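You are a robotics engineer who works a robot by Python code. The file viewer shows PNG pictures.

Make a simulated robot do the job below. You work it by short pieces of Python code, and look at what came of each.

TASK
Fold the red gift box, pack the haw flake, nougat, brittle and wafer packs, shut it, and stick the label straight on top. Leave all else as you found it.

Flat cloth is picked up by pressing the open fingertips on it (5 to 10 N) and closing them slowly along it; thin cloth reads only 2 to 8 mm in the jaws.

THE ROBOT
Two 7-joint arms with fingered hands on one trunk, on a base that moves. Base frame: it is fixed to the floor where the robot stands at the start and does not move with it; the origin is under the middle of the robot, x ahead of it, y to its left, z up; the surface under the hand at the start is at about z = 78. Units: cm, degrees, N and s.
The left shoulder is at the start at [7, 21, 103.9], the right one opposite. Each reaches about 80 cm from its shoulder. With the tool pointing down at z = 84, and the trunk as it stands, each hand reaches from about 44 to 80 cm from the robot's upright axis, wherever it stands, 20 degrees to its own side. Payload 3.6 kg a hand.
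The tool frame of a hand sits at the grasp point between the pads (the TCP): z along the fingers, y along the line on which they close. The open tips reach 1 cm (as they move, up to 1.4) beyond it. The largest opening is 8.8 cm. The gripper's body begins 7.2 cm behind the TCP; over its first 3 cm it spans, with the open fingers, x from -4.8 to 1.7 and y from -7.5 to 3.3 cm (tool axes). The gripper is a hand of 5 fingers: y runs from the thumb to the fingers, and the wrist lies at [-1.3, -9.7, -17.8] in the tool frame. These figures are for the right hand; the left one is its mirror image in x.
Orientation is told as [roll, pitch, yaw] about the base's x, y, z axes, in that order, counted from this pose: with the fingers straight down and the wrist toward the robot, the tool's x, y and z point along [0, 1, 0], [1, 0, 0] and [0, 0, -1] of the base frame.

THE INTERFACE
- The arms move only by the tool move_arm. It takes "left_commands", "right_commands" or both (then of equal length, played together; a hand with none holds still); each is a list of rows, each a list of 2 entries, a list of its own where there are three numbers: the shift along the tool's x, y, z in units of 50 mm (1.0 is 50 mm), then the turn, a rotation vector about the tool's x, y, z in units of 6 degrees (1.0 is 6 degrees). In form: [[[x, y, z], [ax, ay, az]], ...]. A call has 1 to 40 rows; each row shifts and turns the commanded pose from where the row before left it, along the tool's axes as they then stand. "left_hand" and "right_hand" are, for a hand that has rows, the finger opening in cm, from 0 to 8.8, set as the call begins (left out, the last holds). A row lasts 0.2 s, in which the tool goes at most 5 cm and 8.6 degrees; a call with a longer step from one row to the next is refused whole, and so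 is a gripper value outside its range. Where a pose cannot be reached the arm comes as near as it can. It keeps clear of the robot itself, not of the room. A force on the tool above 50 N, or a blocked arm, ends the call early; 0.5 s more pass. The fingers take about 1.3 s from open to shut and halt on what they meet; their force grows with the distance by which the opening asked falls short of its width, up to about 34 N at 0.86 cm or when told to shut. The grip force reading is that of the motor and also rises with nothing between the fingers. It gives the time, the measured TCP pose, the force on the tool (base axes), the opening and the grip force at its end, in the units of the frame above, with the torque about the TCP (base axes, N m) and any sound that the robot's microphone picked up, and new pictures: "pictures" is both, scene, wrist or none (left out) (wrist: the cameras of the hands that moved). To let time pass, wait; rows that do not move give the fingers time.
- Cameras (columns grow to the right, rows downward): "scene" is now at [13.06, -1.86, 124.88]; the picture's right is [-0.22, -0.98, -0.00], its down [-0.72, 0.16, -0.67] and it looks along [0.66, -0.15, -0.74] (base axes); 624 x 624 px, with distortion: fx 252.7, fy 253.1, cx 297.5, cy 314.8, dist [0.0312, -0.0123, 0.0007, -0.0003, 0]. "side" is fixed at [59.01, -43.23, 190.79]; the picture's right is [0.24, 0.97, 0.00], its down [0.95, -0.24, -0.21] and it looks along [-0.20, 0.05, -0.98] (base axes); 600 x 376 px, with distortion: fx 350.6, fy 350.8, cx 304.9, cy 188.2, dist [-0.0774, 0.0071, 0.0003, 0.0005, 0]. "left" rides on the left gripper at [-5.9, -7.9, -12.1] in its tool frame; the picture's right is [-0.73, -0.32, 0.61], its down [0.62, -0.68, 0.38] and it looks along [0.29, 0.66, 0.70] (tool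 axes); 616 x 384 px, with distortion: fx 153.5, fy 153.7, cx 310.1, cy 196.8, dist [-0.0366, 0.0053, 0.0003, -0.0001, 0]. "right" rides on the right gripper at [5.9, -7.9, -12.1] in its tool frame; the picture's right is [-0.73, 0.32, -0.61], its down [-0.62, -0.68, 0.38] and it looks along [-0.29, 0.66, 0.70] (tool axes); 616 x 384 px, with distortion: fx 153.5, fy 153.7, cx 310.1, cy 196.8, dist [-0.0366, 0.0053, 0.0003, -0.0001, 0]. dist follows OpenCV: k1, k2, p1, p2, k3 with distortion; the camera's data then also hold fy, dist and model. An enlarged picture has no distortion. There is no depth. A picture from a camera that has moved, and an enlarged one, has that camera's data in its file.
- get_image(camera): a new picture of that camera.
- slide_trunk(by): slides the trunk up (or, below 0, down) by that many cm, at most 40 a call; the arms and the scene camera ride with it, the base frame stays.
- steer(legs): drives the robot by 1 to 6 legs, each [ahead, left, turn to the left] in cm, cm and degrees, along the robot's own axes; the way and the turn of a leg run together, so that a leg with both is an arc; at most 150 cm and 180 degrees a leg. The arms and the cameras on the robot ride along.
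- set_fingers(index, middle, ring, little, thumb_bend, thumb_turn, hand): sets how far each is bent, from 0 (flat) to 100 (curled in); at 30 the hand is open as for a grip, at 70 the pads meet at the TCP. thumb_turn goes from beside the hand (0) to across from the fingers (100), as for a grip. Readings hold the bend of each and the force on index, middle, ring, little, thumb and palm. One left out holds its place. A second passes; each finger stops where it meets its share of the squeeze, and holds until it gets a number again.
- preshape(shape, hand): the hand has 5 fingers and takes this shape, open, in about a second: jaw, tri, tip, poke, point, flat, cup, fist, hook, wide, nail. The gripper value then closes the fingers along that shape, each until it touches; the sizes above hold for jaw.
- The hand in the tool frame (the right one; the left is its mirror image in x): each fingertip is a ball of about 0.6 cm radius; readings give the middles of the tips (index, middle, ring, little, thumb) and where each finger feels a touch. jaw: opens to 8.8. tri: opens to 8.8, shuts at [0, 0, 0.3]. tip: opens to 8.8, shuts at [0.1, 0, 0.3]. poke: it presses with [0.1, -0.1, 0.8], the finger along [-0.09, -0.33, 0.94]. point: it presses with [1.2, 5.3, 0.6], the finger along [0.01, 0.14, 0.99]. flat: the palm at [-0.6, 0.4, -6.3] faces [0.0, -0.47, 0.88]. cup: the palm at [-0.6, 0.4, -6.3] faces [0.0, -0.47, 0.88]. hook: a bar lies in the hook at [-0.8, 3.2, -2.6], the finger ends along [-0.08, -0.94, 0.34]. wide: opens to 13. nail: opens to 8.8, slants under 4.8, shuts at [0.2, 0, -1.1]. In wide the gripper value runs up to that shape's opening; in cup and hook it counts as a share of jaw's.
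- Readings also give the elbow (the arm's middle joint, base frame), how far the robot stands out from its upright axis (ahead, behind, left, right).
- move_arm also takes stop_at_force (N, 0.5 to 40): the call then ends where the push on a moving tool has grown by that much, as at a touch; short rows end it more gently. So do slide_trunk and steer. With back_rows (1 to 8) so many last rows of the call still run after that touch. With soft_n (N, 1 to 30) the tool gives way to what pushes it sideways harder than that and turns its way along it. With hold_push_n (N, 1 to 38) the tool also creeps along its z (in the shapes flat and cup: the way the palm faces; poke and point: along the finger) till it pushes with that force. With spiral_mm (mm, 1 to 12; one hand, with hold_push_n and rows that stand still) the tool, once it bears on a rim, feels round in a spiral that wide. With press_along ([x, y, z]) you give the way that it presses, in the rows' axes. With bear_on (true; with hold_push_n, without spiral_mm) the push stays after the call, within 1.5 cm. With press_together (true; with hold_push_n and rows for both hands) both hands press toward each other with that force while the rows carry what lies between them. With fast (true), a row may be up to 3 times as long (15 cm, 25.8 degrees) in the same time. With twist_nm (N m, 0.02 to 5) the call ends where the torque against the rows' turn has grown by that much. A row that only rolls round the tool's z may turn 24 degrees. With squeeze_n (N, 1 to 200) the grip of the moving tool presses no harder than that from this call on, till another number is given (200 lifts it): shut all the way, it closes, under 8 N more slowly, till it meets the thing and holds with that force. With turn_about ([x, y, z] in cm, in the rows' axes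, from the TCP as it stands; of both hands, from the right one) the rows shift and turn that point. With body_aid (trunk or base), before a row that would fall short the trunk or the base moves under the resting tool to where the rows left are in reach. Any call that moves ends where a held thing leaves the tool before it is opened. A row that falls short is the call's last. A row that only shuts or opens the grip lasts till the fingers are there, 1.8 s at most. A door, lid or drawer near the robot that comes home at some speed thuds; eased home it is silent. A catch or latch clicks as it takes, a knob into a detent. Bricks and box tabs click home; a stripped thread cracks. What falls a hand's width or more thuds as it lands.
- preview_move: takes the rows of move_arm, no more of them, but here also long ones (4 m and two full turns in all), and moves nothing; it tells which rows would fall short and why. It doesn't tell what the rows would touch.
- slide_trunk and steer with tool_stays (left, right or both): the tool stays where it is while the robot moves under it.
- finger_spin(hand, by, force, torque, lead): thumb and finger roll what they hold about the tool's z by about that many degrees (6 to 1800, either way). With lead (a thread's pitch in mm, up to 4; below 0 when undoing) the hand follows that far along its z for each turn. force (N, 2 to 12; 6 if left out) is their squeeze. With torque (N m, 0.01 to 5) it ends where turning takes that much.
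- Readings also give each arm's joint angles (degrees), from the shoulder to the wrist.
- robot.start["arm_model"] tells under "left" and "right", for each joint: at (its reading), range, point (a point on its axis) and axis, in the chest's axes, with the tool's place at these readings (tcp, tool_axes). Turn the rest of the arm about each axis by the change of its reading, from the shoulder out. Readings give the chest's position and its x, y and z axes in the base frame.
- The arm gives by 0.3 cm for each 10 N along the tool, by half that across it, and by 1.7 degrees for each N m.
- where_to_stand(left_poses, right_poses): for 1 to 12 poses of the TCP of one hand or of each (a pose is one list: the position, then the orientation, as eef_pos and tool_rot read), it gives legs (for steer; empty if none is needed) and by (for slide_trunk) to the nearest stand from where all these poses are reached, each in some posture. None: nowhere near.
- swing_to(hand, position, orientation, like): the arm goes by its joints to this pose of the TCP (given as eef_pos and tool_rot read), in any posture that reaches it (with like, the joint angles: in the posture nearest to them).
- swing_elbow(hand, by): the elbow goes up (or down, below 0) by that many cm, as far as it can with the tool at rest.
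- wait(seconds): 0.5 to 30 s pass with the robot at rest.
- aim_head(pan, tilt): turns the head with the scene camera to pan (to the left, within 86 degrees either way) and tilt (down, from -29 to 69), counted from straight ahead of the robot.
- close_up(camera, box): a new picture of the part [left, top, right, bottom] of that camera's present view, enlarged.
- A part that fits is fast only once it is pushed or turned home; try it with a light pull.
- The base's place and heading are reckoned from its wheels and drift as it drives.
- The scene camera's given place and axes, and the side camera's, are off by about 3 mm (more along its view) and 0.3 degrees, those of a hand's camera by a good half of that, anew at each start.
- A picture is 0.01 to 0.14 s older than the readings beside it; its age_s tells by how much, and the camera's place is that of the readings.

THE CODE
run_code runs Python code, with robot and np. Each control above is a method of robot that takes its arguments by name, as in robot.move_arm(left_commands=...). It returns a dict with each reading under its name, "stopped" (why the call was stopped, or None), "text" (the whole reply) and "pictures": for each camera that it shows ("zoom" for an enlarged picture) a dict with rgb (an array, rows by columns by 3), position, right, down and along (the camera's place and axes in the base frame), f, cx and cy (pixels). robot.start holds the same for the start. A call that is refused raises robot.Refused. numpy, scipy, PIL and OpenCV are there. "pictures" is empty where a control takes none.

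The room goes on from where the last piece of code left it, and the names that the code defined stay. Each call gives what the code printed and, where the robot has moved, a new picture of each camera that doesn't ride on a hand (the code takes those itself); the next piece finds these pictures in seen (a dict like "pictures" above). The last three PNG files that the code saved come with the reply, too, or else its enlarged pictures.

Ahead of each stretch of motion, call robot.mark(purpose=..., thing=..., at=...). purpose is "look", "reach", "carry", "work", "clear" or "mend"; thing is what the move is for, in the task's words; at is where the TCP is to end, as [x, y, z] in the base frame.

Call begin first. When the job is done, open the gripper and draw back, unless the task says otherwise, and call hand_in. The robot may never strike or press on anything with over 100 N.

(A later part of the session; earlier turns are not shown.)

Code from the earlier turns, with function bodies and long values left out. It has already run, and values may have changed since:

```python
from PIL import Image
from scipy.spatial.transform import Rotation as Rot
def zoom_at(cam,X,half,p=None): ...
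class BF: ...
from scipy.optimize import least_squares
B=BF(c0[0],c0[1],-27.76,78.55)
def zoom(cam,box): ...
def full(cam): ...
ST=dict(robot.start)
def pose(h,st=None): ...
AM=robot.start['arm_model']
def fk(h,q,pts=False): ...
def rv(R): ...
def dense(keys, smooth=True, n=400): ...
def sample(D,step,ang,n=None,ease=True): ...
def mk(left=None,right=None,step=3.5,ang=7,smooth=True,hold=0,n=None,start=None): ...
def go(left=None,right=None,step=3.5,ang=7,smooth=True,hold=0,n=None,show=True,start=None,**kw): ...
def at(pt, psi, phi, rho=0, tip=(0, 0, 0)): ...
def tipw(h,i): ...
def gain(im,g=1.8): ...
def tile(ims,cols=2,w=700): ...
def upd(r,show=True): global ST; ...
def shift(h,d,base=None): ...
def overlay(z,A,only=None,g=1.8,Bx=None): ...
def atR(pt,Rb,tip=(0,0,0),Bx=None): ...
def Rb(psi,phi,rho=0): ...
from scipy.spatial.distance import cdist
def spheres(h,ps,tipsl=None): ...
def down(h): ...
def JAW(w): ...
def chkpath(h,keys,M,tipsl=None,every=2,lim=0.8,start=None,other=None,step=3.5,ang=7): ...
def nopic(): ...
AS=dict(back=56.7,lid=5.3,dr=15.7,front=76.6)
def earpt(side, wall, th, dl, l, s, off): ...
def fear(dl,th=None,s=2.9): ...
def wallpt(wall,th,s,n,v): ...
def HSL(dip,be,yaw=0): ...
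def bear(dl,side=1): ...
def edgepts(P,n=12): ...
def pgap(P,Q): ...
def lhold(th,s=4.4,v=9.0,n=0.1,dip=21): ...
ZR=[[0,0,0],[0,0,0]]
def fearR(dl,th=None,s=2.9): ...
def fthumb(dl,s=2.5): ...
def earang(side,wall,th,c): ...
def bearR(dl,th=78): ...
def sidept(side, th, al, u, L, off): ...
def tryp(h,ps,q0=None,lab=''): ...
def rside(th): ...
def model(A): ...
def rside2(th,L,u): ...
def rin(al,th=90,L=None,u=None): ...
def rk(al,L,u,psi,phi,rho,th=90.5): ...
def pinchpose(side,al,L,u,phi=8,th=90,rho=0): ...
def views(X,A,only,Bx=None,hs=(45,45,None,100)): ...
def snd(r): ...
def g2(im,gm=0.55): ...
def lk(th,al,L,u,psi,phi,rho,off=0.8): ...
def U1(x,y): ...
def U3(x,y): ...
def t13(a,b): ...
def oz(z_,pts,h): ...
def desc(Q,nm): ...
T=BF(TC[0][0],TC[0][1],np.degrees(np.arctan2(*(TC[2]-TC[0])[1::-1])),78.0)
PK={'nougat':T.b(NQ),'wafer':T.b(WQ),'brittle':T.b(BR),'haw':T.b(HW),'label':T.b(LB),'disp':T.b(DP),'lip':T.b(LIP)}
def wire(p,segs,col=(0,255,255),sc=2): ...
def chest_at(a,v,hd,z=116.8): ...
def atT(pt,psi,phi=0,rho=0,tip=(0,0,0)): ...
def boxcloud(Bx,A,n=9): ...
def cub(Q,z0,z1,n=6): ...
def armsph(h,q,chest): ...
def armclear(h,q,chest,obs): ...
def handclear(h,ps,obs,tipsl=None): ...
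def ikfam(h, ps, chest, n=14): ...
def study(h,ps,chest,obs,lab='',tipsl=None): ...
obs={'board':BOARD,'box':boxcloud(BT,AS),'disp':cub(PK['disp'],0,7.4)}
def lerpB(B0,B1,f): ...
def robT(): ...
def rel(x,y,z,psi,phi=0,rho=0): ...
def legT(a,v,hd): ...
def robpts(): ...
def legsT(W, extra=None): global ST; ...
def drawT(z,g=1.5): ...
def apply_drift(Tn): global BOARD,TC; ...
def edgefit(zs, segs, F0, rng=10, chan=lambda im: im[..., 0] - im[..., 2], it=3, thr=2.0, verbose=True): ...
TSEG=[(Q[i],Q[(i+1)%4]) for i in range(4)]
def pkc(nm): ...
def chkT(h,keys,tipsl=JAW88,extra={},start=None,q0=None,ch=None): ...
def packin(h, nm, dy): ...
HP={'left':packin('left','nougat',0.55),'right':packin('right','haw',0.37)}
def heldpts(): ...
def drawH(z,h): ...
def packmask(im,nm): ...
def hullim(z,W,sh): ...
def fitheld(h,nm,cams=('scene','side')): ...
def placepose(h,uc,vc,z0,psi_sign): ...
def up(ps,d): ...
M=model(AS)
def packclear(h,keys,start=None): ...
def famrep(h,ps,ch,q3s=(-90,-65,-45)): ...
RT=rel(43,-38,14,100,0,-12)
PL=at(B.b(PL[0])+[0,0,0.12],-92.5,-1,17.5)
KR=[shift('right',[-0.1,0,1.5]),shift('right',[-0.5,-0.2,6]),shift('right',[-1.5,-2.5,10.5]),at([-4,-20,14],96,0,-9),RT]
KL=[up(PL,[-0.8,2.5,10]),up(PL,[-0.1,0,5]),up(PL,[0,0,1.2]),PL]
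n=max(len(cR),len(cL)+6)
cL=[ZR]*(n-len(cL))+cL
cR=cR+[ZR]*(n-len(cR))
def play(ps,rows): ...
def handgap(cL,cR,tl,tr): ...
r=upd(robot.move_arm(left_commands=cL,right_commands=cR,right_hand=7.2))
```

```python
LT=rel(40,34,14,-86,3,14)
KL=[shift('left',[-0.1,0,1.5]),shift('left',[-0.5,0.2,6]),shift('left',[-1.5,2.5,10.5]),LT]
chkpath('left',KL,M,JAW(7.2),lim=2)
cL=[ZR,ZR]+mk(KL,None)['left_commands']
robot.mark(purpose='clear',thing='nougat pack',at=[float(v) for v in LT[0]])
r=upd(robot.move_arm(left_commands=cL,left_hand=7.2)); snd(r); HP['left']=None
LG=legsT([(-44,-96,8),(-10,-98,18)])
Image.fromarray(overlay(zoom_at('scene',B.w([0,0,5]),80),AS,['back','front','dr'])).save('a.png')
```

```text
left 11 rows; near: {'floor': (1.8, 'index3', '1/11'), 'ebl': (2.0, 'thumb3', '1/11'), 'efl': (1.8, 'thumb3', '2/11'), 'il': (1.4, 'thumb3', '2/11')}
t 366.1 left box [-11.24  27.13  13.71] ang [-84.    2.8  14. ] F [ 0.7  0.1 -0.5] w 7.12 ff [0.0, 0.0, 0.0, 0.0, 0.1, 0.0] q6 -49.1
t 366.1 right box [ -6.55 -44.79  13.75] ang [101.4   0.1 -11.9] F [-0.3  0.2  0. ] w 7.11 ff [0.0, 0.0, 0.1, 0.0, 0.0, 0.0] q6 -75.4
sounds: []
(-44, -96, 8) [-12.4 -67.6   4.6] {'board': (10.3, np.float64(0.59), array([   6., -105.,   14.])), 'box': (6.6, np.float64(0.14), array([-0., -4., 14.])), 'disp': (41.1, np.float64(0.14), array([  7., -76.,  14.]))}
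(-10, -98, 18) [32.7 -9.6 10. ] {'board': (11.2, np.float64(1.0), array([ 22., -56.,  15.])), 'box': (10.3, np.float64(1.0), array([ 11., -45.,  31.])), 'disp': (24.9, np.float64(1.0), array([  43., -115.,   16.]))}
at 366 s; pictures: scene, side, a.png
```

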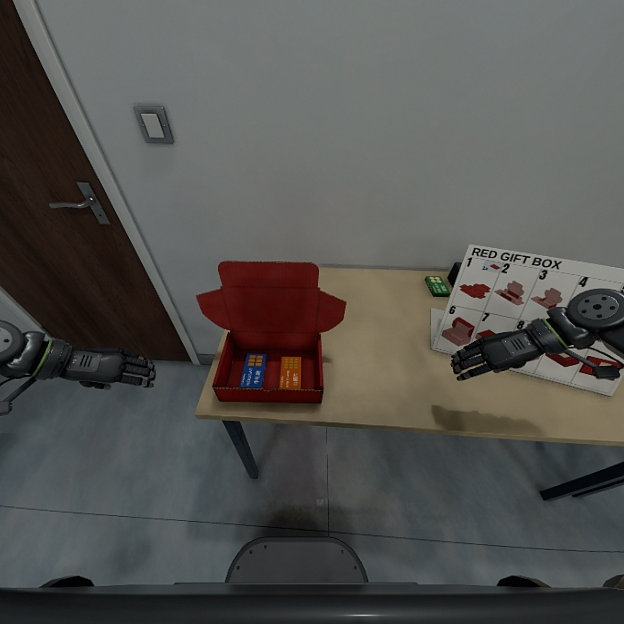

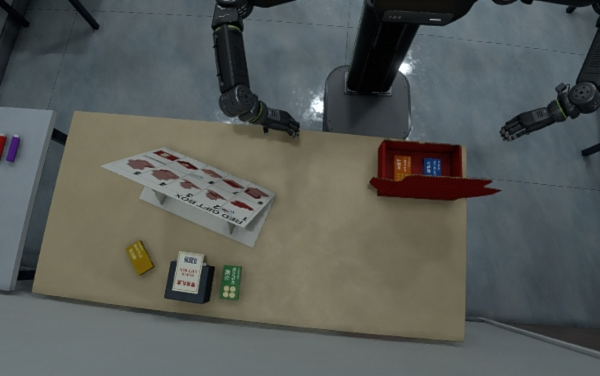

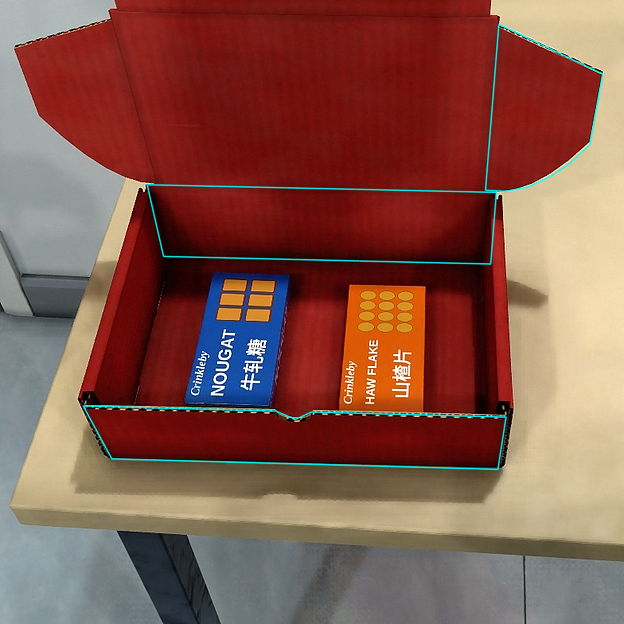

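```python
robot.mark(purpose='reach',thing='brittle pack',at=[float(v) for v in T.w([48.1,-104.6,1.45])])
r=upd(robot.steer(legs=LG)); snd(r)
z=full('scene'); Tn=edgefit([z],TSEG,T,rng=12); apply_drift(Tn); print(robT())
zz=[zoom('scene',[0,0,624,624]),zoom_at('scene',T.w([48,-100,1]),50),zoom_at('right',T.w([48,-104,1]),110),zoom_at('side',T.w([45,-100,1]),90)]
tile([drawT(q) for q in zz],w=760).save('a.png')
```

```text
t 372.3 left box [  4.94 -35.18  13.7 ] ang [-70.1   2.8  14. ] F [-0.2  0.   0.4] w 7.12 ff [0.0, 0.1, 0.1, 0.0, 0.0, 0.0] q6 -48.9
t 372.3 right box [  26.99 -103.91   13.78] ang [115.4   0.2 -11.9] F [-1.  -1.2  0. ] w 7.11 ff [0.0, 0.0, 0.1, 0.1, 0.0, 0.0] q6 -75.5
sounds: []
n 257 med res 0.25 shift [0.27 0.49] yaw -0.29
(np.float64(-10.01012476625823), np.float64(-98.04190720273256), np.float64(17.518365909735348))
at 372 s; pictures: scene, side, a.png
```

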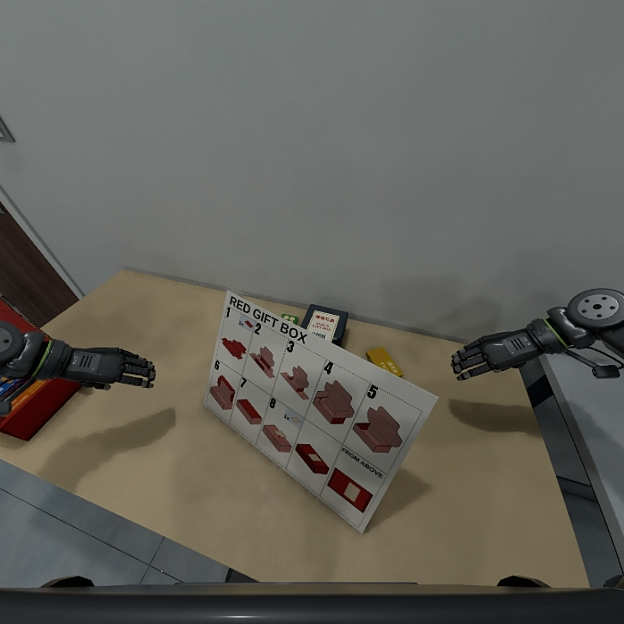

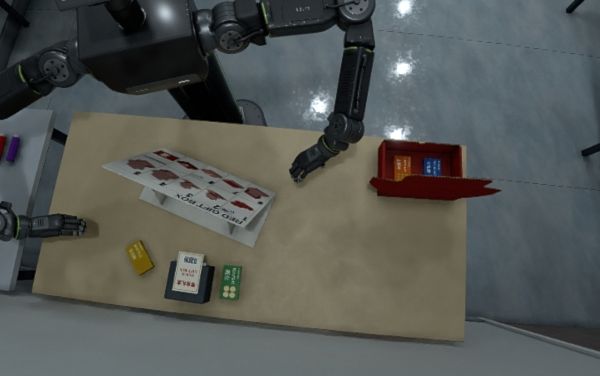

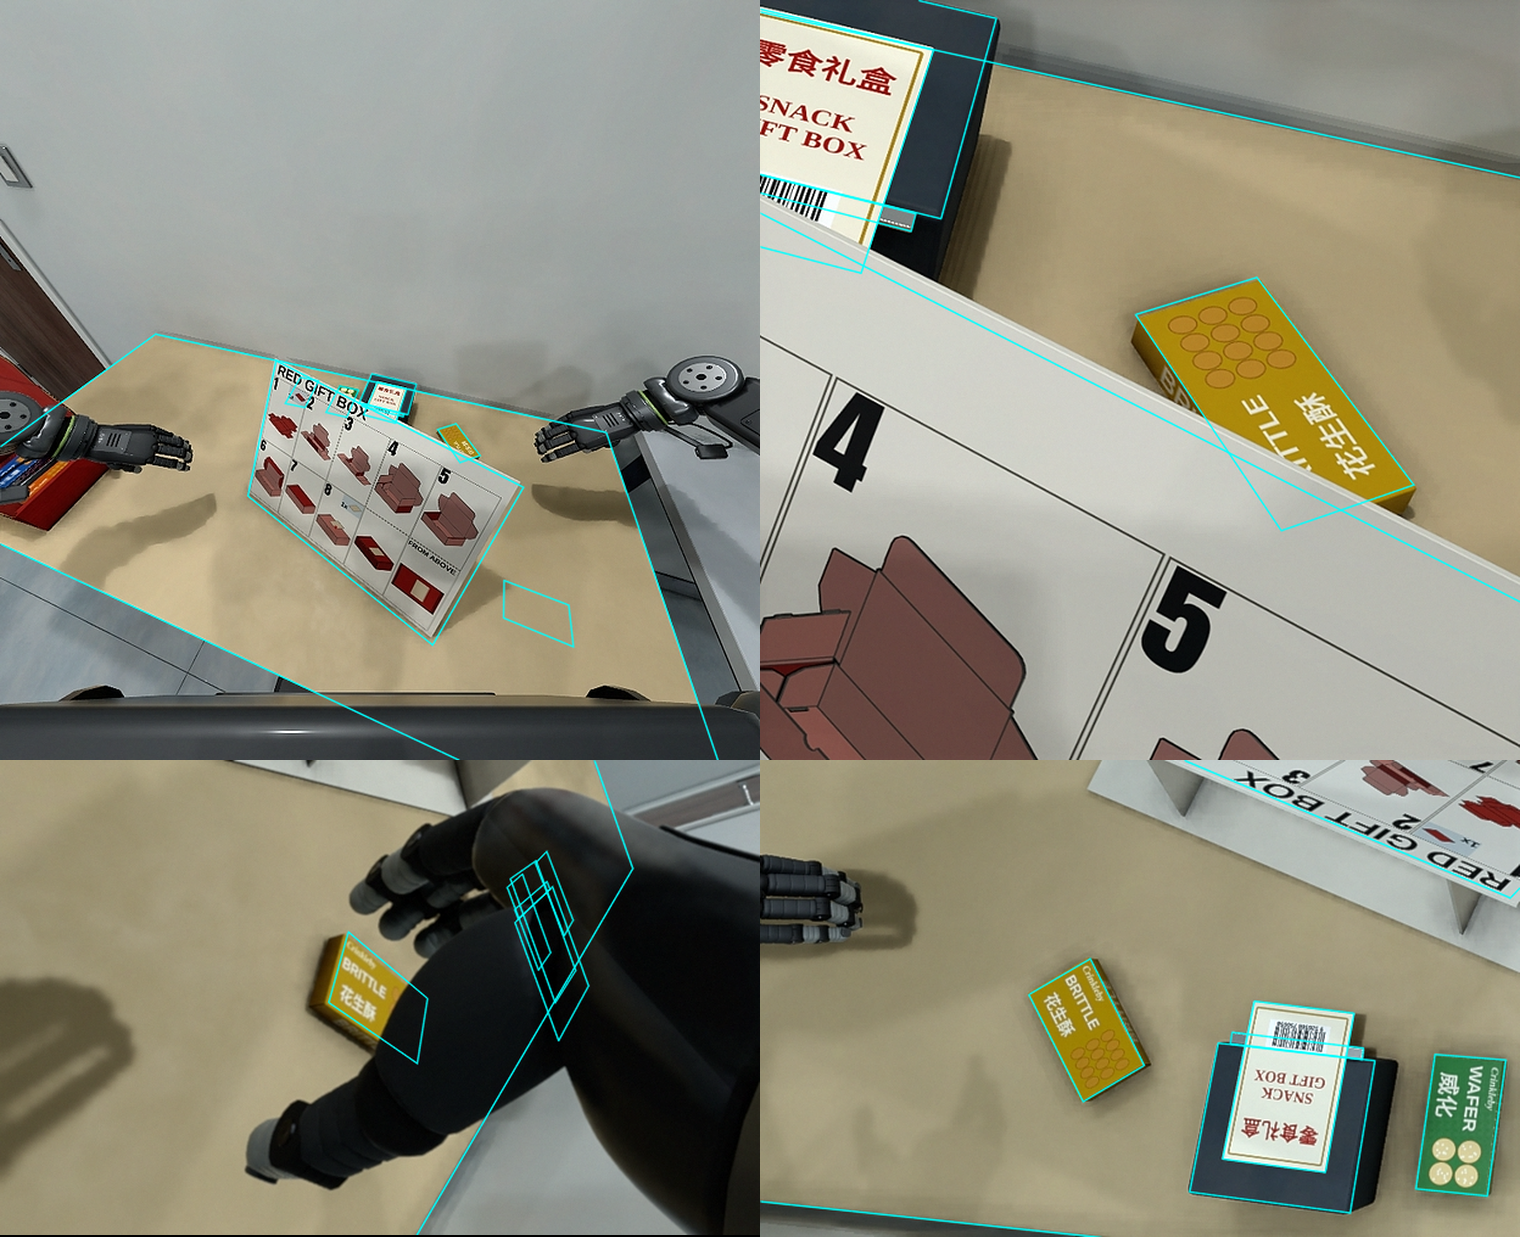

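```python
GR=atT([48.22,-104.9,1.5],127.4,0,-10)
KR=[atT([46.5,-109.5,9],124,0,-11),atT([48.15,-105.1,4.2],127.4,0,-10),GR]
chkT('right',KR,JAW(8.2),extra={'brittle':cub(PK['brittle'],0,1.7)})
r=robot.preview_move(**mk(None,KR)); print(r['text'].split('\n')[0])
if 'every row' in r['text']:
    go(right=KR,step=3.0,right_hand=8.2); print(T.b(pose('right')[0]).round(2))
    zz=[zoom_at('right',GR[0],110),zoom_at('right',T.w([47,-87,7]),60)]; ZLAB1=zz[1]
    tile([drawT(q) for q in zz]+[gain(zz[1]['rgb'],1.5)],w=800).save('a.png')
```

```text
right 8 rows e0.00 m12 [  69.   46.  -92.   65.  125.  -65. -110.] {'table': (0.4, 'index3', 8), 'brittle': (0.9, 'index3', 8), 'disp': (6.8, 'little2', 8)}
every row is in reach
t 375.3 right box [ 33.62 -88.38   1.41] ang [125.2  -0.2 -10. ] F [-0.4  0.7  0.1] w 8.13 ff [0.1, 0.0, 0.0, 0.1, 0.1, 0.0] q6 -71.7
[  48.23 -105.11    1.64]
at 375 s; pictures: scene, side, a.png
```

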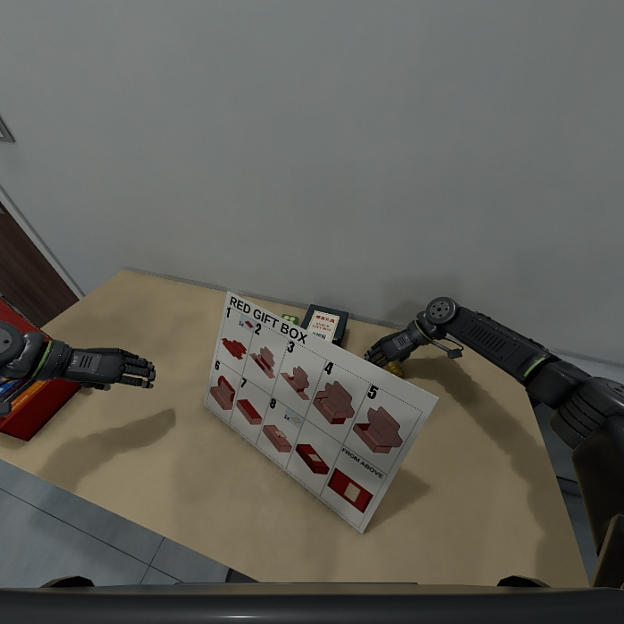

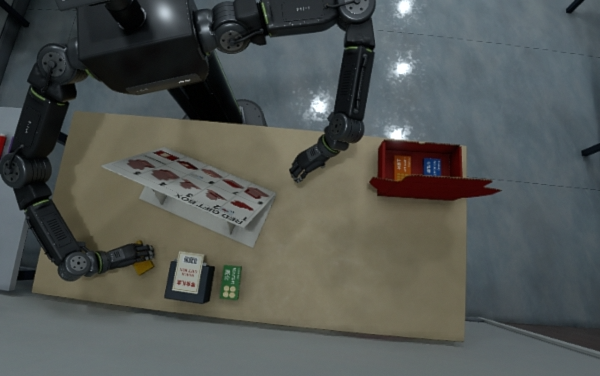

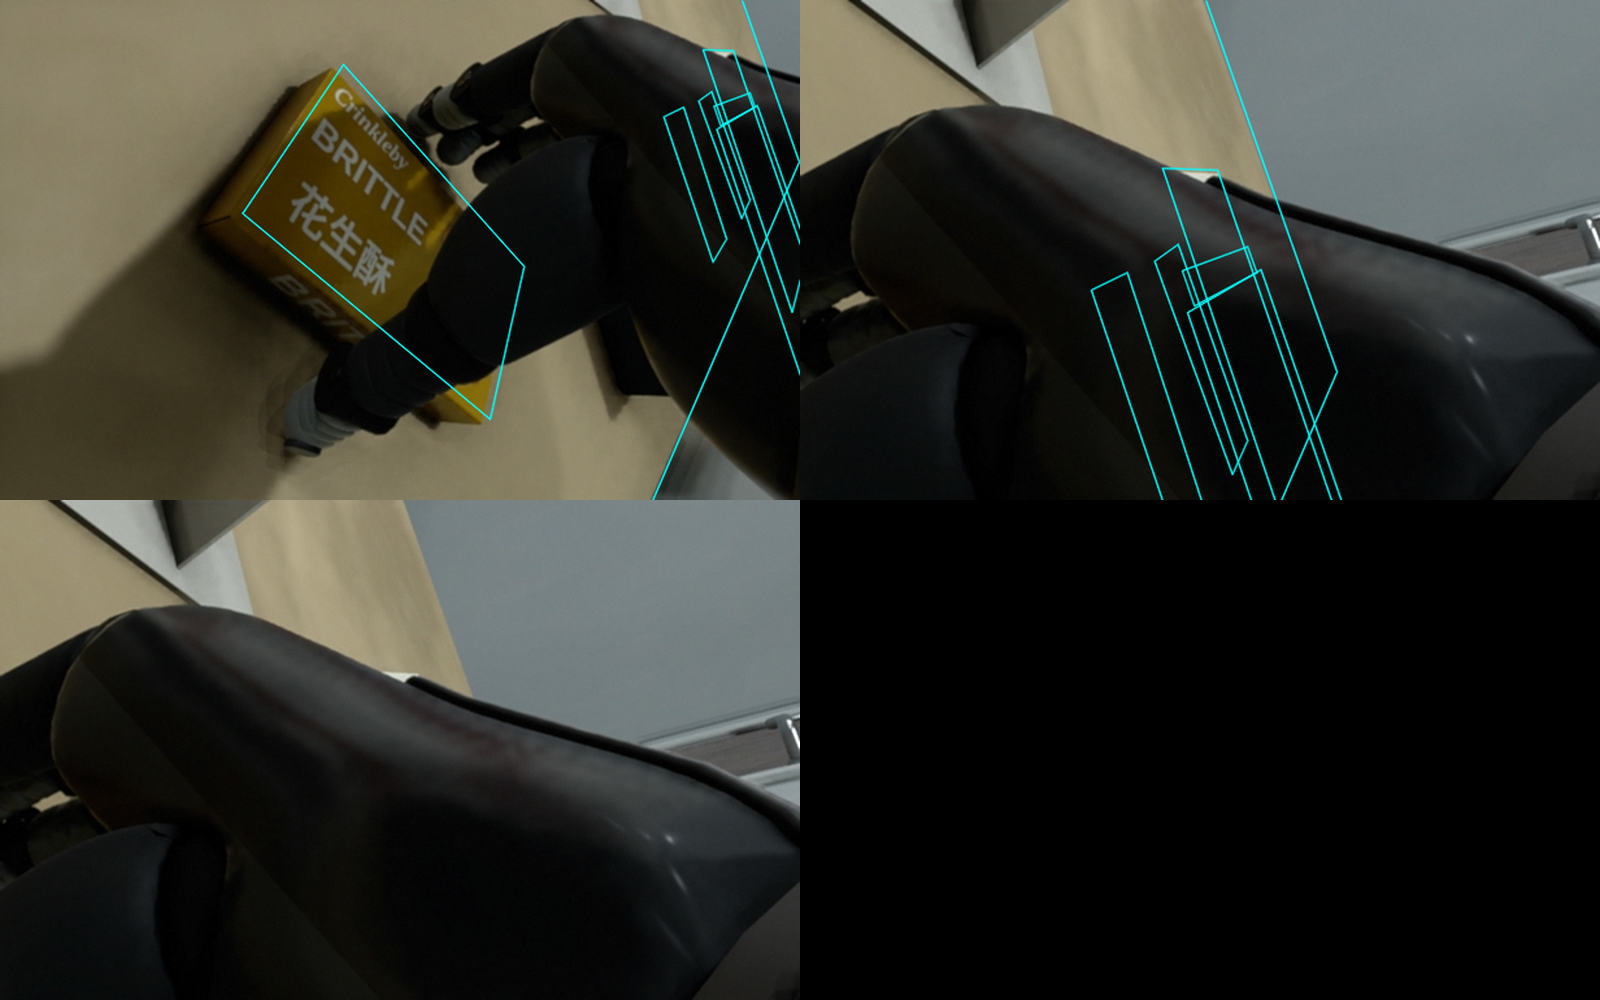

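```python
r=go(right=[shift('right',[0,0,-0.2])],hold=4,right_hand=0,squeeze_n=10); print(ST['right_touch'])
if 4.6<ST['right_grip_width']<5.9:
    HP['right']=packin('right','brittle',0.35)
    RT=rel(43,-39,14,100,0,-10)
    KR=[shift('right',[0,0,2]),atT([46.8,-108.5,8],124,0,-10),RT]
    robot.mark(purpose='carry',thing='brittle pack',at=[float(v) for v in B.w([-0.3,-5.3,3.3])])
    r=go(right=KR,step=3.5); snd(r)
    ims=fitheld('right','brittle'); tile(ims,cols=3,w=560).save('a.png')
    LG=legsT([(-10,-80,-4)],heldpts())
```

```text
t 377.0 right box [ 33.53 -88.4    1.16] ang [125.2  -0.3 -10. ] F [0.7 0.1 0.6] w 5.05 ff [3.5, 1.7, 1.4, 0.1, 7.0, 0.0] q6 -71.7
[[0.45, 2.82, 0.28], [-0.95, 2.8, 0.34], [-2.3, 2.68, 0.18], None, [0.18, -2.67, 0.32]]
t 379.2 right box [  27.77 -105.34   13.65] ang [116.1   0.5  -9.9] F [-0.  -0.6  0. ] w 4.94 ff [4.7, 3.1, 1.4, 0.0, 9.2, 0.0] q6 -77.5
sounds: []
right shift [ 0.03 -0.24 -0.14] turn [-2.8 -0.5  0.9]
(-10, -80, -4) [  2.1  18.  -21.5] {'board': (10.6, np.float64(0.41), array([ 25., -55.,  15.])), 'box': (3.8, np.float64(1.0), array([ 21., -35.,  34.])), 'disp': (25.9, np.float64(0.0), array([  46., -117.,   13.]))}
at 379 s; pictures: scene, side, a.png
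```

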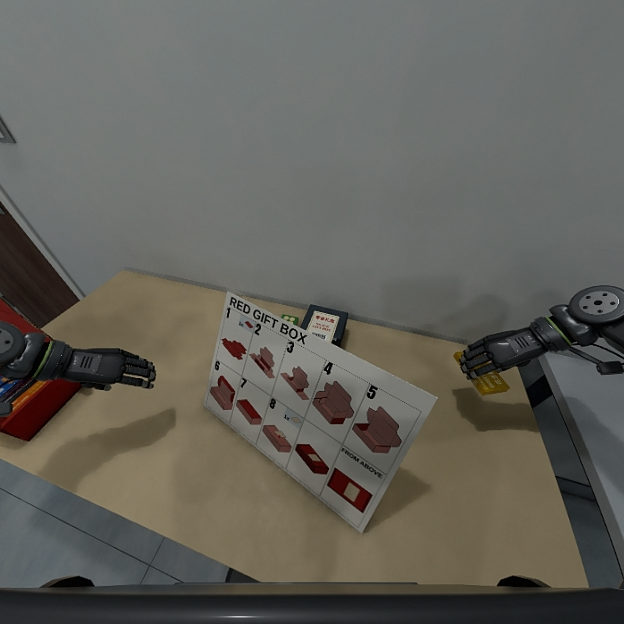

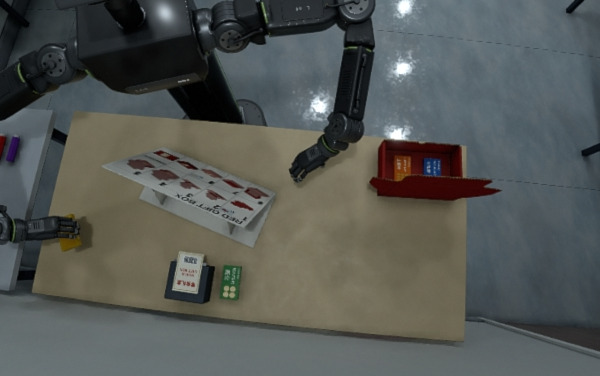

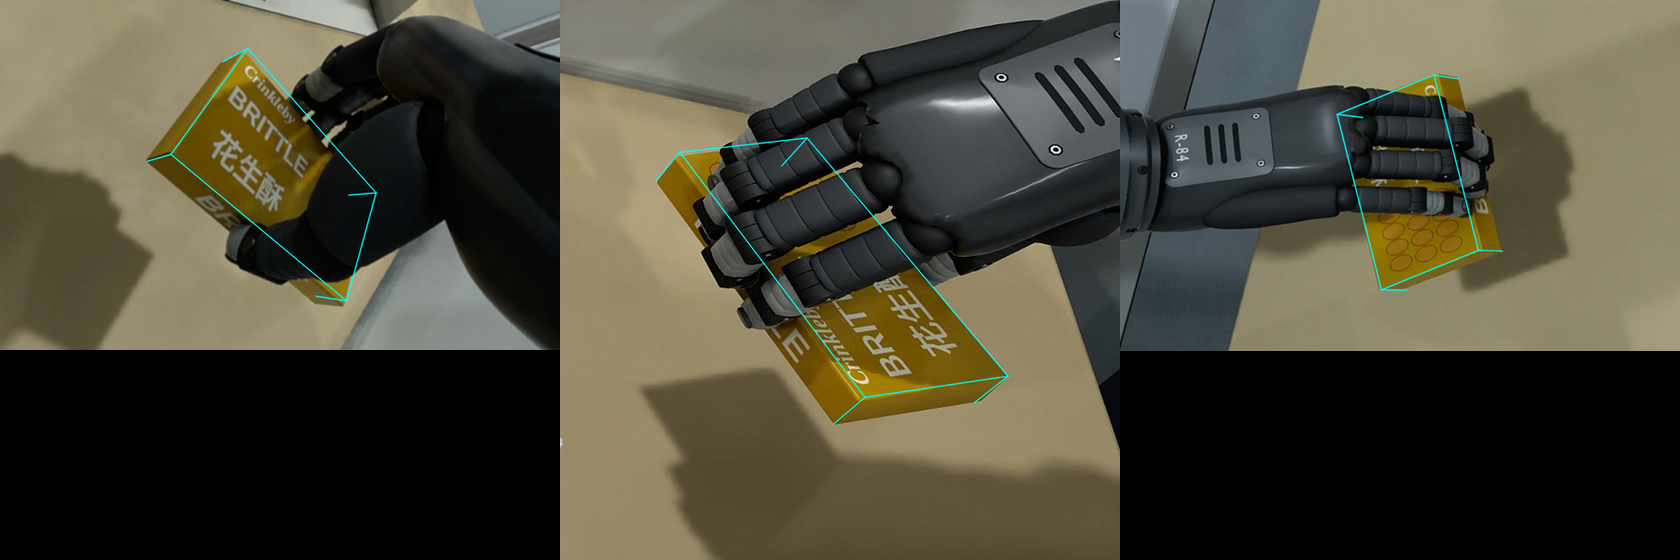

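```python
GL=atT([52.3,-73.9,1.5],-90,3,12)
for S in[(-10,-80,-8),(-10,-81.5,-7),(-10,-79,-11),(-12,-79,-9)]:
    legsT([S],heldpts()); ch=chest_at(*S); print('   L',famrep('left',GL,ch),famrep('left',atT([51,-71,11],-90,3,12),ch),famrep('left',atT([45,-60,13],-90,3,12),ch))
print(handclear('left',GL,obs,JAW(7.2)),handclear('left',atT([52.3,-73.9,6],-90,3,12),obs,JAW(7.2)),handclear('left',atT([52.3,-73.7,1.5],-90,0,12),obs,JAW(7.2)))
```

```text
(-10, -80, -8) [  1.5  18.1 -25.5] {'board': (8.9, np.float64(0.66), array([ 28., -56.,  15.])), 'box': (5.0, np.float64(1.0), array([ 21., -36.,  35.])), 'disp': (25.9, np.float64(0.0), array([  46., -117.,   13.]))}
   L [(-90, 38, 6.0, 10.6), (-65, 28, 5.6, 8.9), (-45, 18, 4.7, 9.8)] [(-90, 33, 7.0, 10.0), (-65, 22, 6.7, 6.3), (-45, 11, 6.4, 5.5)] [(-90, 30, 13.6, 3.5), (-65, 23, 13.6, 2.2), (-45, 15, 13.6, 2.0)]
(-10, -81.5, -7) [  1.5  16.6 -24.5] {'board': (8.2, np.float64(0.86), array([ 31., -57.,  15.])), 'box': (5.9, np.float64(1.0), array([ 20., -37.,  35.])), 'disp': (25.9, np.float64(0.0), array([  46., -117.,   13.]))}
   L [(-90, 37, 5.5, 11.1), (-65, 27, 5.1, 9.6), (-45, 17, 4.3, 10.6)] [(-89, 32, 6.9, 10.3), (-65, 21, 6.6, 6.8), (-45, 10, 6.2, 6.3)] [(-89, 29, 13.6, 4.6), (-65, 21, 13.6, 3.5), (-45, 13, 13.6, 2.4)]
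(-10, -79, -11) [  1.1  19.2 -28.5] {'board': (8.0, np.float64(0.79), array([ 31., -57.,  15.])), 'box': (5.0, np.float64(1.0), array([ 19., -35.,  36.])), 'disp': (25.3, np.float64(1.0), array([ 38., -57.,  15.]))}
   L [(-89, 40, 6.6, 10.2), (-65, 30, 6.2, 8.1), (-45, 20, 5.4, 8.6)] [(-89, 34, 7.2, 9.6), (-65, 23, 6.9, 6.1), (-45, 13, 6.6, 4.8)] [(-90, 32, 13.6, 2.9), (-65, 25, 13.6, 1.5), (-45, 18, 13.6, 1.2)]
(-12, -79, -9) [ -0.6  19.3 -26.5] {'board': (9.0, np.float64(0.79), array([ 31., -56.,  15.])), 'box': (4.7, np.float64(1.0), array([ 20., -36.,  35.])), 'disp': (25.9, np.float64(0.0), array([  46., -117.,   13.]))}
   L [(-90, 36, 5.3, 11.4), (-65, 27, 4.9, 10.1), (-45, 18, 4.1, 10.9)] [(-89, 32, 6.9, 10.2), (-65, 21, 6.6, 6.8), (-45, 11, 6.2, 6.3)] [(-90, 29, 13.6, 3.7), (-64, 22, 13.6, 2.5), (-45, 13, 13.6, 1.8)]
{'disp': (1.0, 'middle2'), 'table': (0.2, 'thumb3')} {'board': (7.8, 'wrist'), 'disp': (1.0, 'middle2'), 'table': (4.7, 'thumb3')} {'disp': (1.1, 'middle2'), 'table': (0.3, 'index3')}
at 379 s; pictures: none, as the robot has not moved
```

```python
GL=atT([52.3,-73.9,1.5],-90,1,12)
def pathfam(h,keys,ch,start,tipsl,q3s=(-65,-45)):
    P=sample(dense([start]+keys),5,9); w={}
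    for ps in P:
        for q3,m,b,x in famrep(h,ps,ch,q3s):
            for k,v in(('m',m),('board',b),('box',x)): w[k]=min(w.get(k,99),v)
        for k,v in handclear(h,ps,obs,tipsl).items(): w['h-'+k]=min(w.get('h-'+k,99),v[0])
    return w
for S in[(-10,-82,-6),(-10,-84,-4),(-9,-83,-5),(-10,-83,-7)]:
    ch=chest_at(*S); o=T.w([S[0],S[1],0]); F=BF(o[0],o[1],T.a+S[2],78.0); st=atR([40,34,14],Rb(-86,3,14),(0,0,0),F); s0=T.b(st[0])
    KL=[atT([43,-62,12],-90,2,13),atT([50.5,-71,9],-90,1,12),atT([52.3,-73.8,4.5],-90,1,12),GL]
    print(S,s0.round(0),pathfam('left',KL,ch,st,JAW(7.2))); legsT([S],heldpts())
```

```text
(-10, -82, -6) [ 33. -52.  14.] {'m': 11, 'board': 3.6, 'box': 1.2, 'h-board': 6.0, 'h-table': 0.3, 'h-disp': 0.9}
(-10, -82, -6) [  1.6  16.1 -23.5] {'board': (8.4, np.float64(0.79), array([ 30., -56.,  15.])), 'box': (5.9, np.float64(1.0), array([ 19., -37.,  35.])), 'disp': (25.9, np.float64(0.0), array([  46., -117.,   13.]))}
(-10, -84, -4) [ 32. -53.  14.] {'m': 9, 'board': 2.9, 'box': 2.8, 'h-board': 5.6, 'h-table': 0.3, 'h-disp': 0.9}
(-10, -84, -4) [  1.7  14.  -21.5] {'board': (7.8, np.float64(1.0), array([ 32., -57.,  15.])), 'box': (6.7, np.float64(0.55), array([ 21., -42.,  31.])), 'disp': (25.9, np.float64(0.0), array([  46., -117.,   13.]))}
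(-9, -83, -5) [ 34. -53.  14.] {'m': 10, 'board': 3.7, 'box': 1.4, 'h-board': 5.9, 'h-table': 0.3, 'h-disp': 0.9}
(-9, -83, -5) [  2.7  14.9 -22.5] {'board': (8.2, np.float64(0.83), array([ 31., -57.,  15.])), 'box': (6.3, np.float64(1.0), array([ 19., -38.,  35.])), 'disp': (25.9, np.float64(0.0), array([  46., -117.,   13.]))}
(-10, -83, -7) [ 34. -54.  14.] {'m': 11, 'board': 3.6, 'box': 2.0, 'h-board': 5.5, 'h-table': 0.3, 'h-disp': 0.9}
(-10, -83, -7) [  1.4  15.1 -24.5] {'board': (6.9, np.float64(0.97), array([ 33., -58.,  15.])), 'box': (6.9, np.float64(0.41), array([ 19., -43.,  31.])), 'disp': (25.4, np.float64(1.0), array([ 36., -58.,  15.]))}
at 379 s; pictures: none, as the robot has not moved
```

```python
for S,dz,hz in[((-10,-82,-6),0,18),((-10,-82,-6),6,12),((-9,-82,-6),6,15),((-9,-81,-7),9,14),((-9,-83,-8),6,13)]:
    ch=chest_at(*S,116.8+dz); o=T.w([S[0],S[1],0]); F=BF(o[0],o[1],T.a+S[2],78.0); st=atR([40,34,14+dz],Rb(-86,3,14),(0,0,0),F); s0=T.b(st[0])
    KL=[atT([43,-62,hz+dz/2],-90,2,13),atT([50.5,-71,9+(hz-12)/2],-90,1,12),atT([52.3,-73.8,4.5],-90,1,12),GL]
    print(S,dz,hz,s0.round(0),pathfam('left',KL,ch,st,JAW(7.2)))
```

```text
(-10, -82, -6) 0 18 [ 33. -52.  14.] {'m': 7, 'board': 3.6, 'box': 2.8, 'h-board': 4.3, 'h-table': 0.3, 'h-disp': 0.9}
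(-10, -82, -6) 6 12 [ 33. -52.  20.] {'m': 14, 'board': 2.4, 'box': 5.2, 'h-board': 4.8, 'h-table': 0.3, 'h-disp': 0.9}
(-9, -82, -6) 6 15 [ 34. -52.  20.] {'m': 14, 'board': 2.9, 'box': 5.4, 'h-board': 4.2, 'h-table': 0.3, 'h-disp': 0.9}
(-9, -81, -7) 9 14 [ 35. -52.  23.] {'m': 17, 'board': 2.5, 'box': 5.8, 'h-board': 4.1, 'h-table': 0.3, 'h-disp': 0.9}
(-9, -83, -8) 6 13 [ 35. -55.  20.] {'m': 16, 'board': 3.0, 'box': 5.8, 'h-board': 4.5, 'h-table': 0.3, 'h-disp': 0.9}
at 379 s; pictures: none, as the robot has not moved
```

```python
S=(-9,-81,-8); dz=4
ch=chest_at(*S,116.8+dz); o=T.w([S[0],S[1],0]); F=BF(o[0],o[1],T.a+S[2],78.0); st=atR([40,34,14+dz],Rb(-86,3,14),(0,0,0),F)
KL=[atT([44,-61.5,15],-90,2,13),atT([51,-70.5,9.5],-90,1,12),atT([52.3,-73.8,4.5],-90,1,12),GL]
w=pathfam('left',KL,ch,st,JAW(7.2)); print(w)
if w['board']>3 and w['box']>3:
    robot.mark(purpose='reach',thing='wafer pack',at=[float(v) for v in GL[0]])
    r=upd(robot.slide_trunk(by=dz),False); LG=legsT([S],heldpts())
    r=upd(robot.steer(legs=LG)); snd(r)
    z=full('scene'); Tn=edgefit([z],TSEG,T,rng=10); apply_drift(Tn); print(robT())
    zz=[zoom('scene',[0,0,624,624]),zoom_at('scene',T.w([52,-80,3]),50),zoom_at('left',T.w([52,-74,1]),90),zoom_at('side',T.w([35,-60,1]),130)]
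    tile([drawT(q) for q in zz],w=760).save('a.png')
```

```text
{'m': 14, 'board': 3.8, 'box': 3.6, 'h-board': 6.1, 'h-table': 0.3, 'h-disp': 0.9}
(-9, -81, -8) [  2.4  17.  -25.5] {'board': (8.4, np.float64(0.97), array([ 34., -57.,  19.])), 'box': (8.3, np.float64(1.0), array([ 22., -37.,  39.])), 'disp': (27.0, np.float64(1.0), array([ 38., -57.,  19.]))}
t 382.1 left box [ 22.25 -36.03  17.74] ang [-95.1   2.7  14. ] F [-0.4 -1.   0.4] w 7.12 ff [0.1, 0.0, 0.1, 0.0, 0.0, 0.0] q6 -48.8
t 382.1 right box [  13.21 -108.92   17.67] ang [ 90.9   0.5 -10. ] F [ 0.5 -1.  -0.7] w 4.96 ff [4.8, 3.0, 1.3, 0.1, 9.1, 0.0] q6 -77.4
sounds: []
n 209 med res 0.25 shift [-0.05 -0.17] yaw 0.08
(np.float64(-9.173361928387683), np.float64(-81.41560580929095), np.float64(-7.964722594915042))
at 382 s; pictures: scene, side, a.png
```

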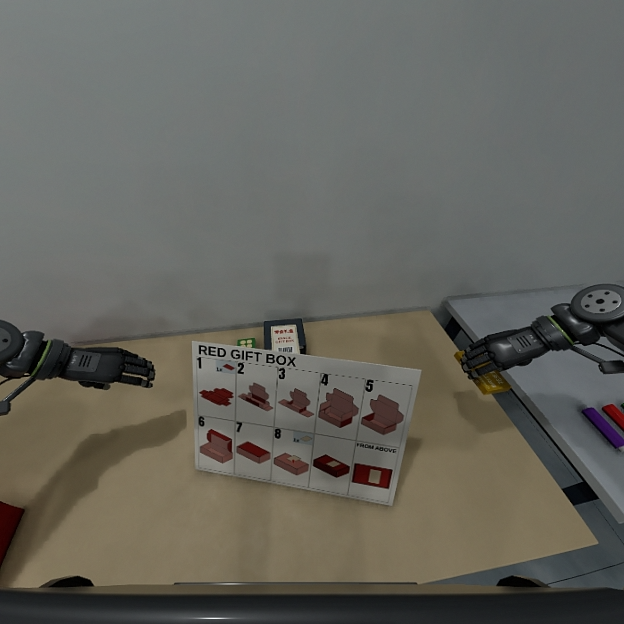

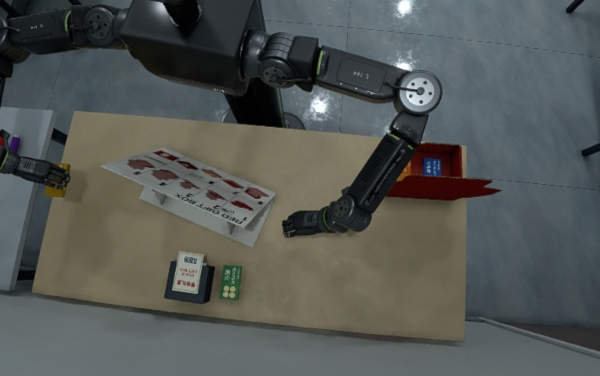

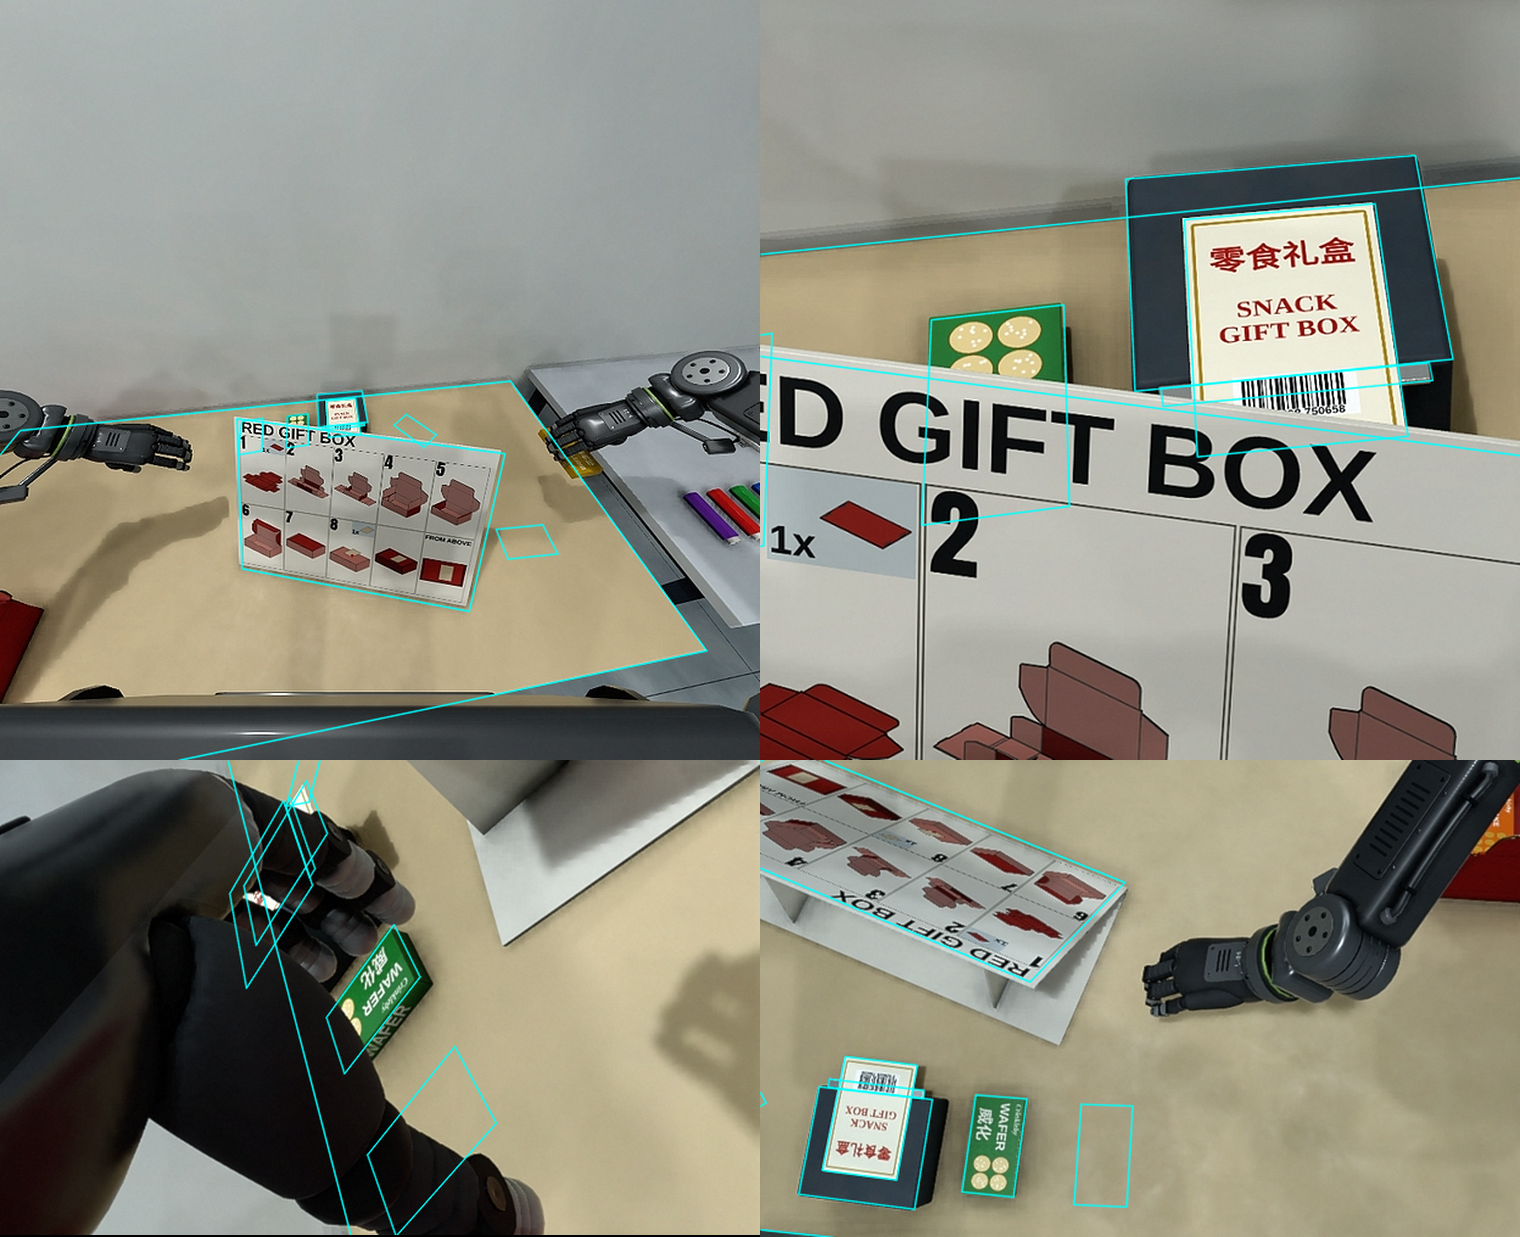

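```python
KL=[atT([44,-61.5,15],-90,2,13),atT([51,-70.5,9.5],-90,1,12),atT([52.3,-73.85,3.6],-90,1,12)]
r=robot.preview_move(**mk(KL,None)); print(r['text'].split('\n')[0])
if 'every row' in r['text']:
    r=go(left=KL,step=3.0); snd(r); print(T.b(pose('left')[0]).round(2),T.b(ST['left_elbow']).round(1),[T.b(tipw('left',i)).round(2) for i in range(5)])
    zz=[zoom_at('left',T.w([52,-76,2]),120),zoom_at('side',T.w([50,-76,3]),50),zoom_at('scene',T.w([52,-80,3]),50),zoom_at('left',T.w([46,-85,7]),60)]; ZLAB2=zz[3]
    tile([drawT(q) for q in zz],w=800).save('a.png')
```

```text
every row is in reach
t 385.5 left box [ 38.76 -57.14   3.49] ang [-91.8   1.   11.9] F [-0.8  0.3  0.6] w 7.12 ff [0.0, 0.1, 0.1, 0.1, 0.0, 0.1] q6 -61.5
sounds: []
[ 52.4  -73.73   3.72] [ 23.4 -51.3  24.5] [array([ 51.97, -77.9 ,   3.42]), array([ 53.4 , -77.93,   3.69]), array([ 54.75, -77.91,   4.23]), array([ 55.58, -77.66,   5.68]), array([ 52.46, -69.57,   3.26])]
at 386 s; pictures: scene, side, a.png
```

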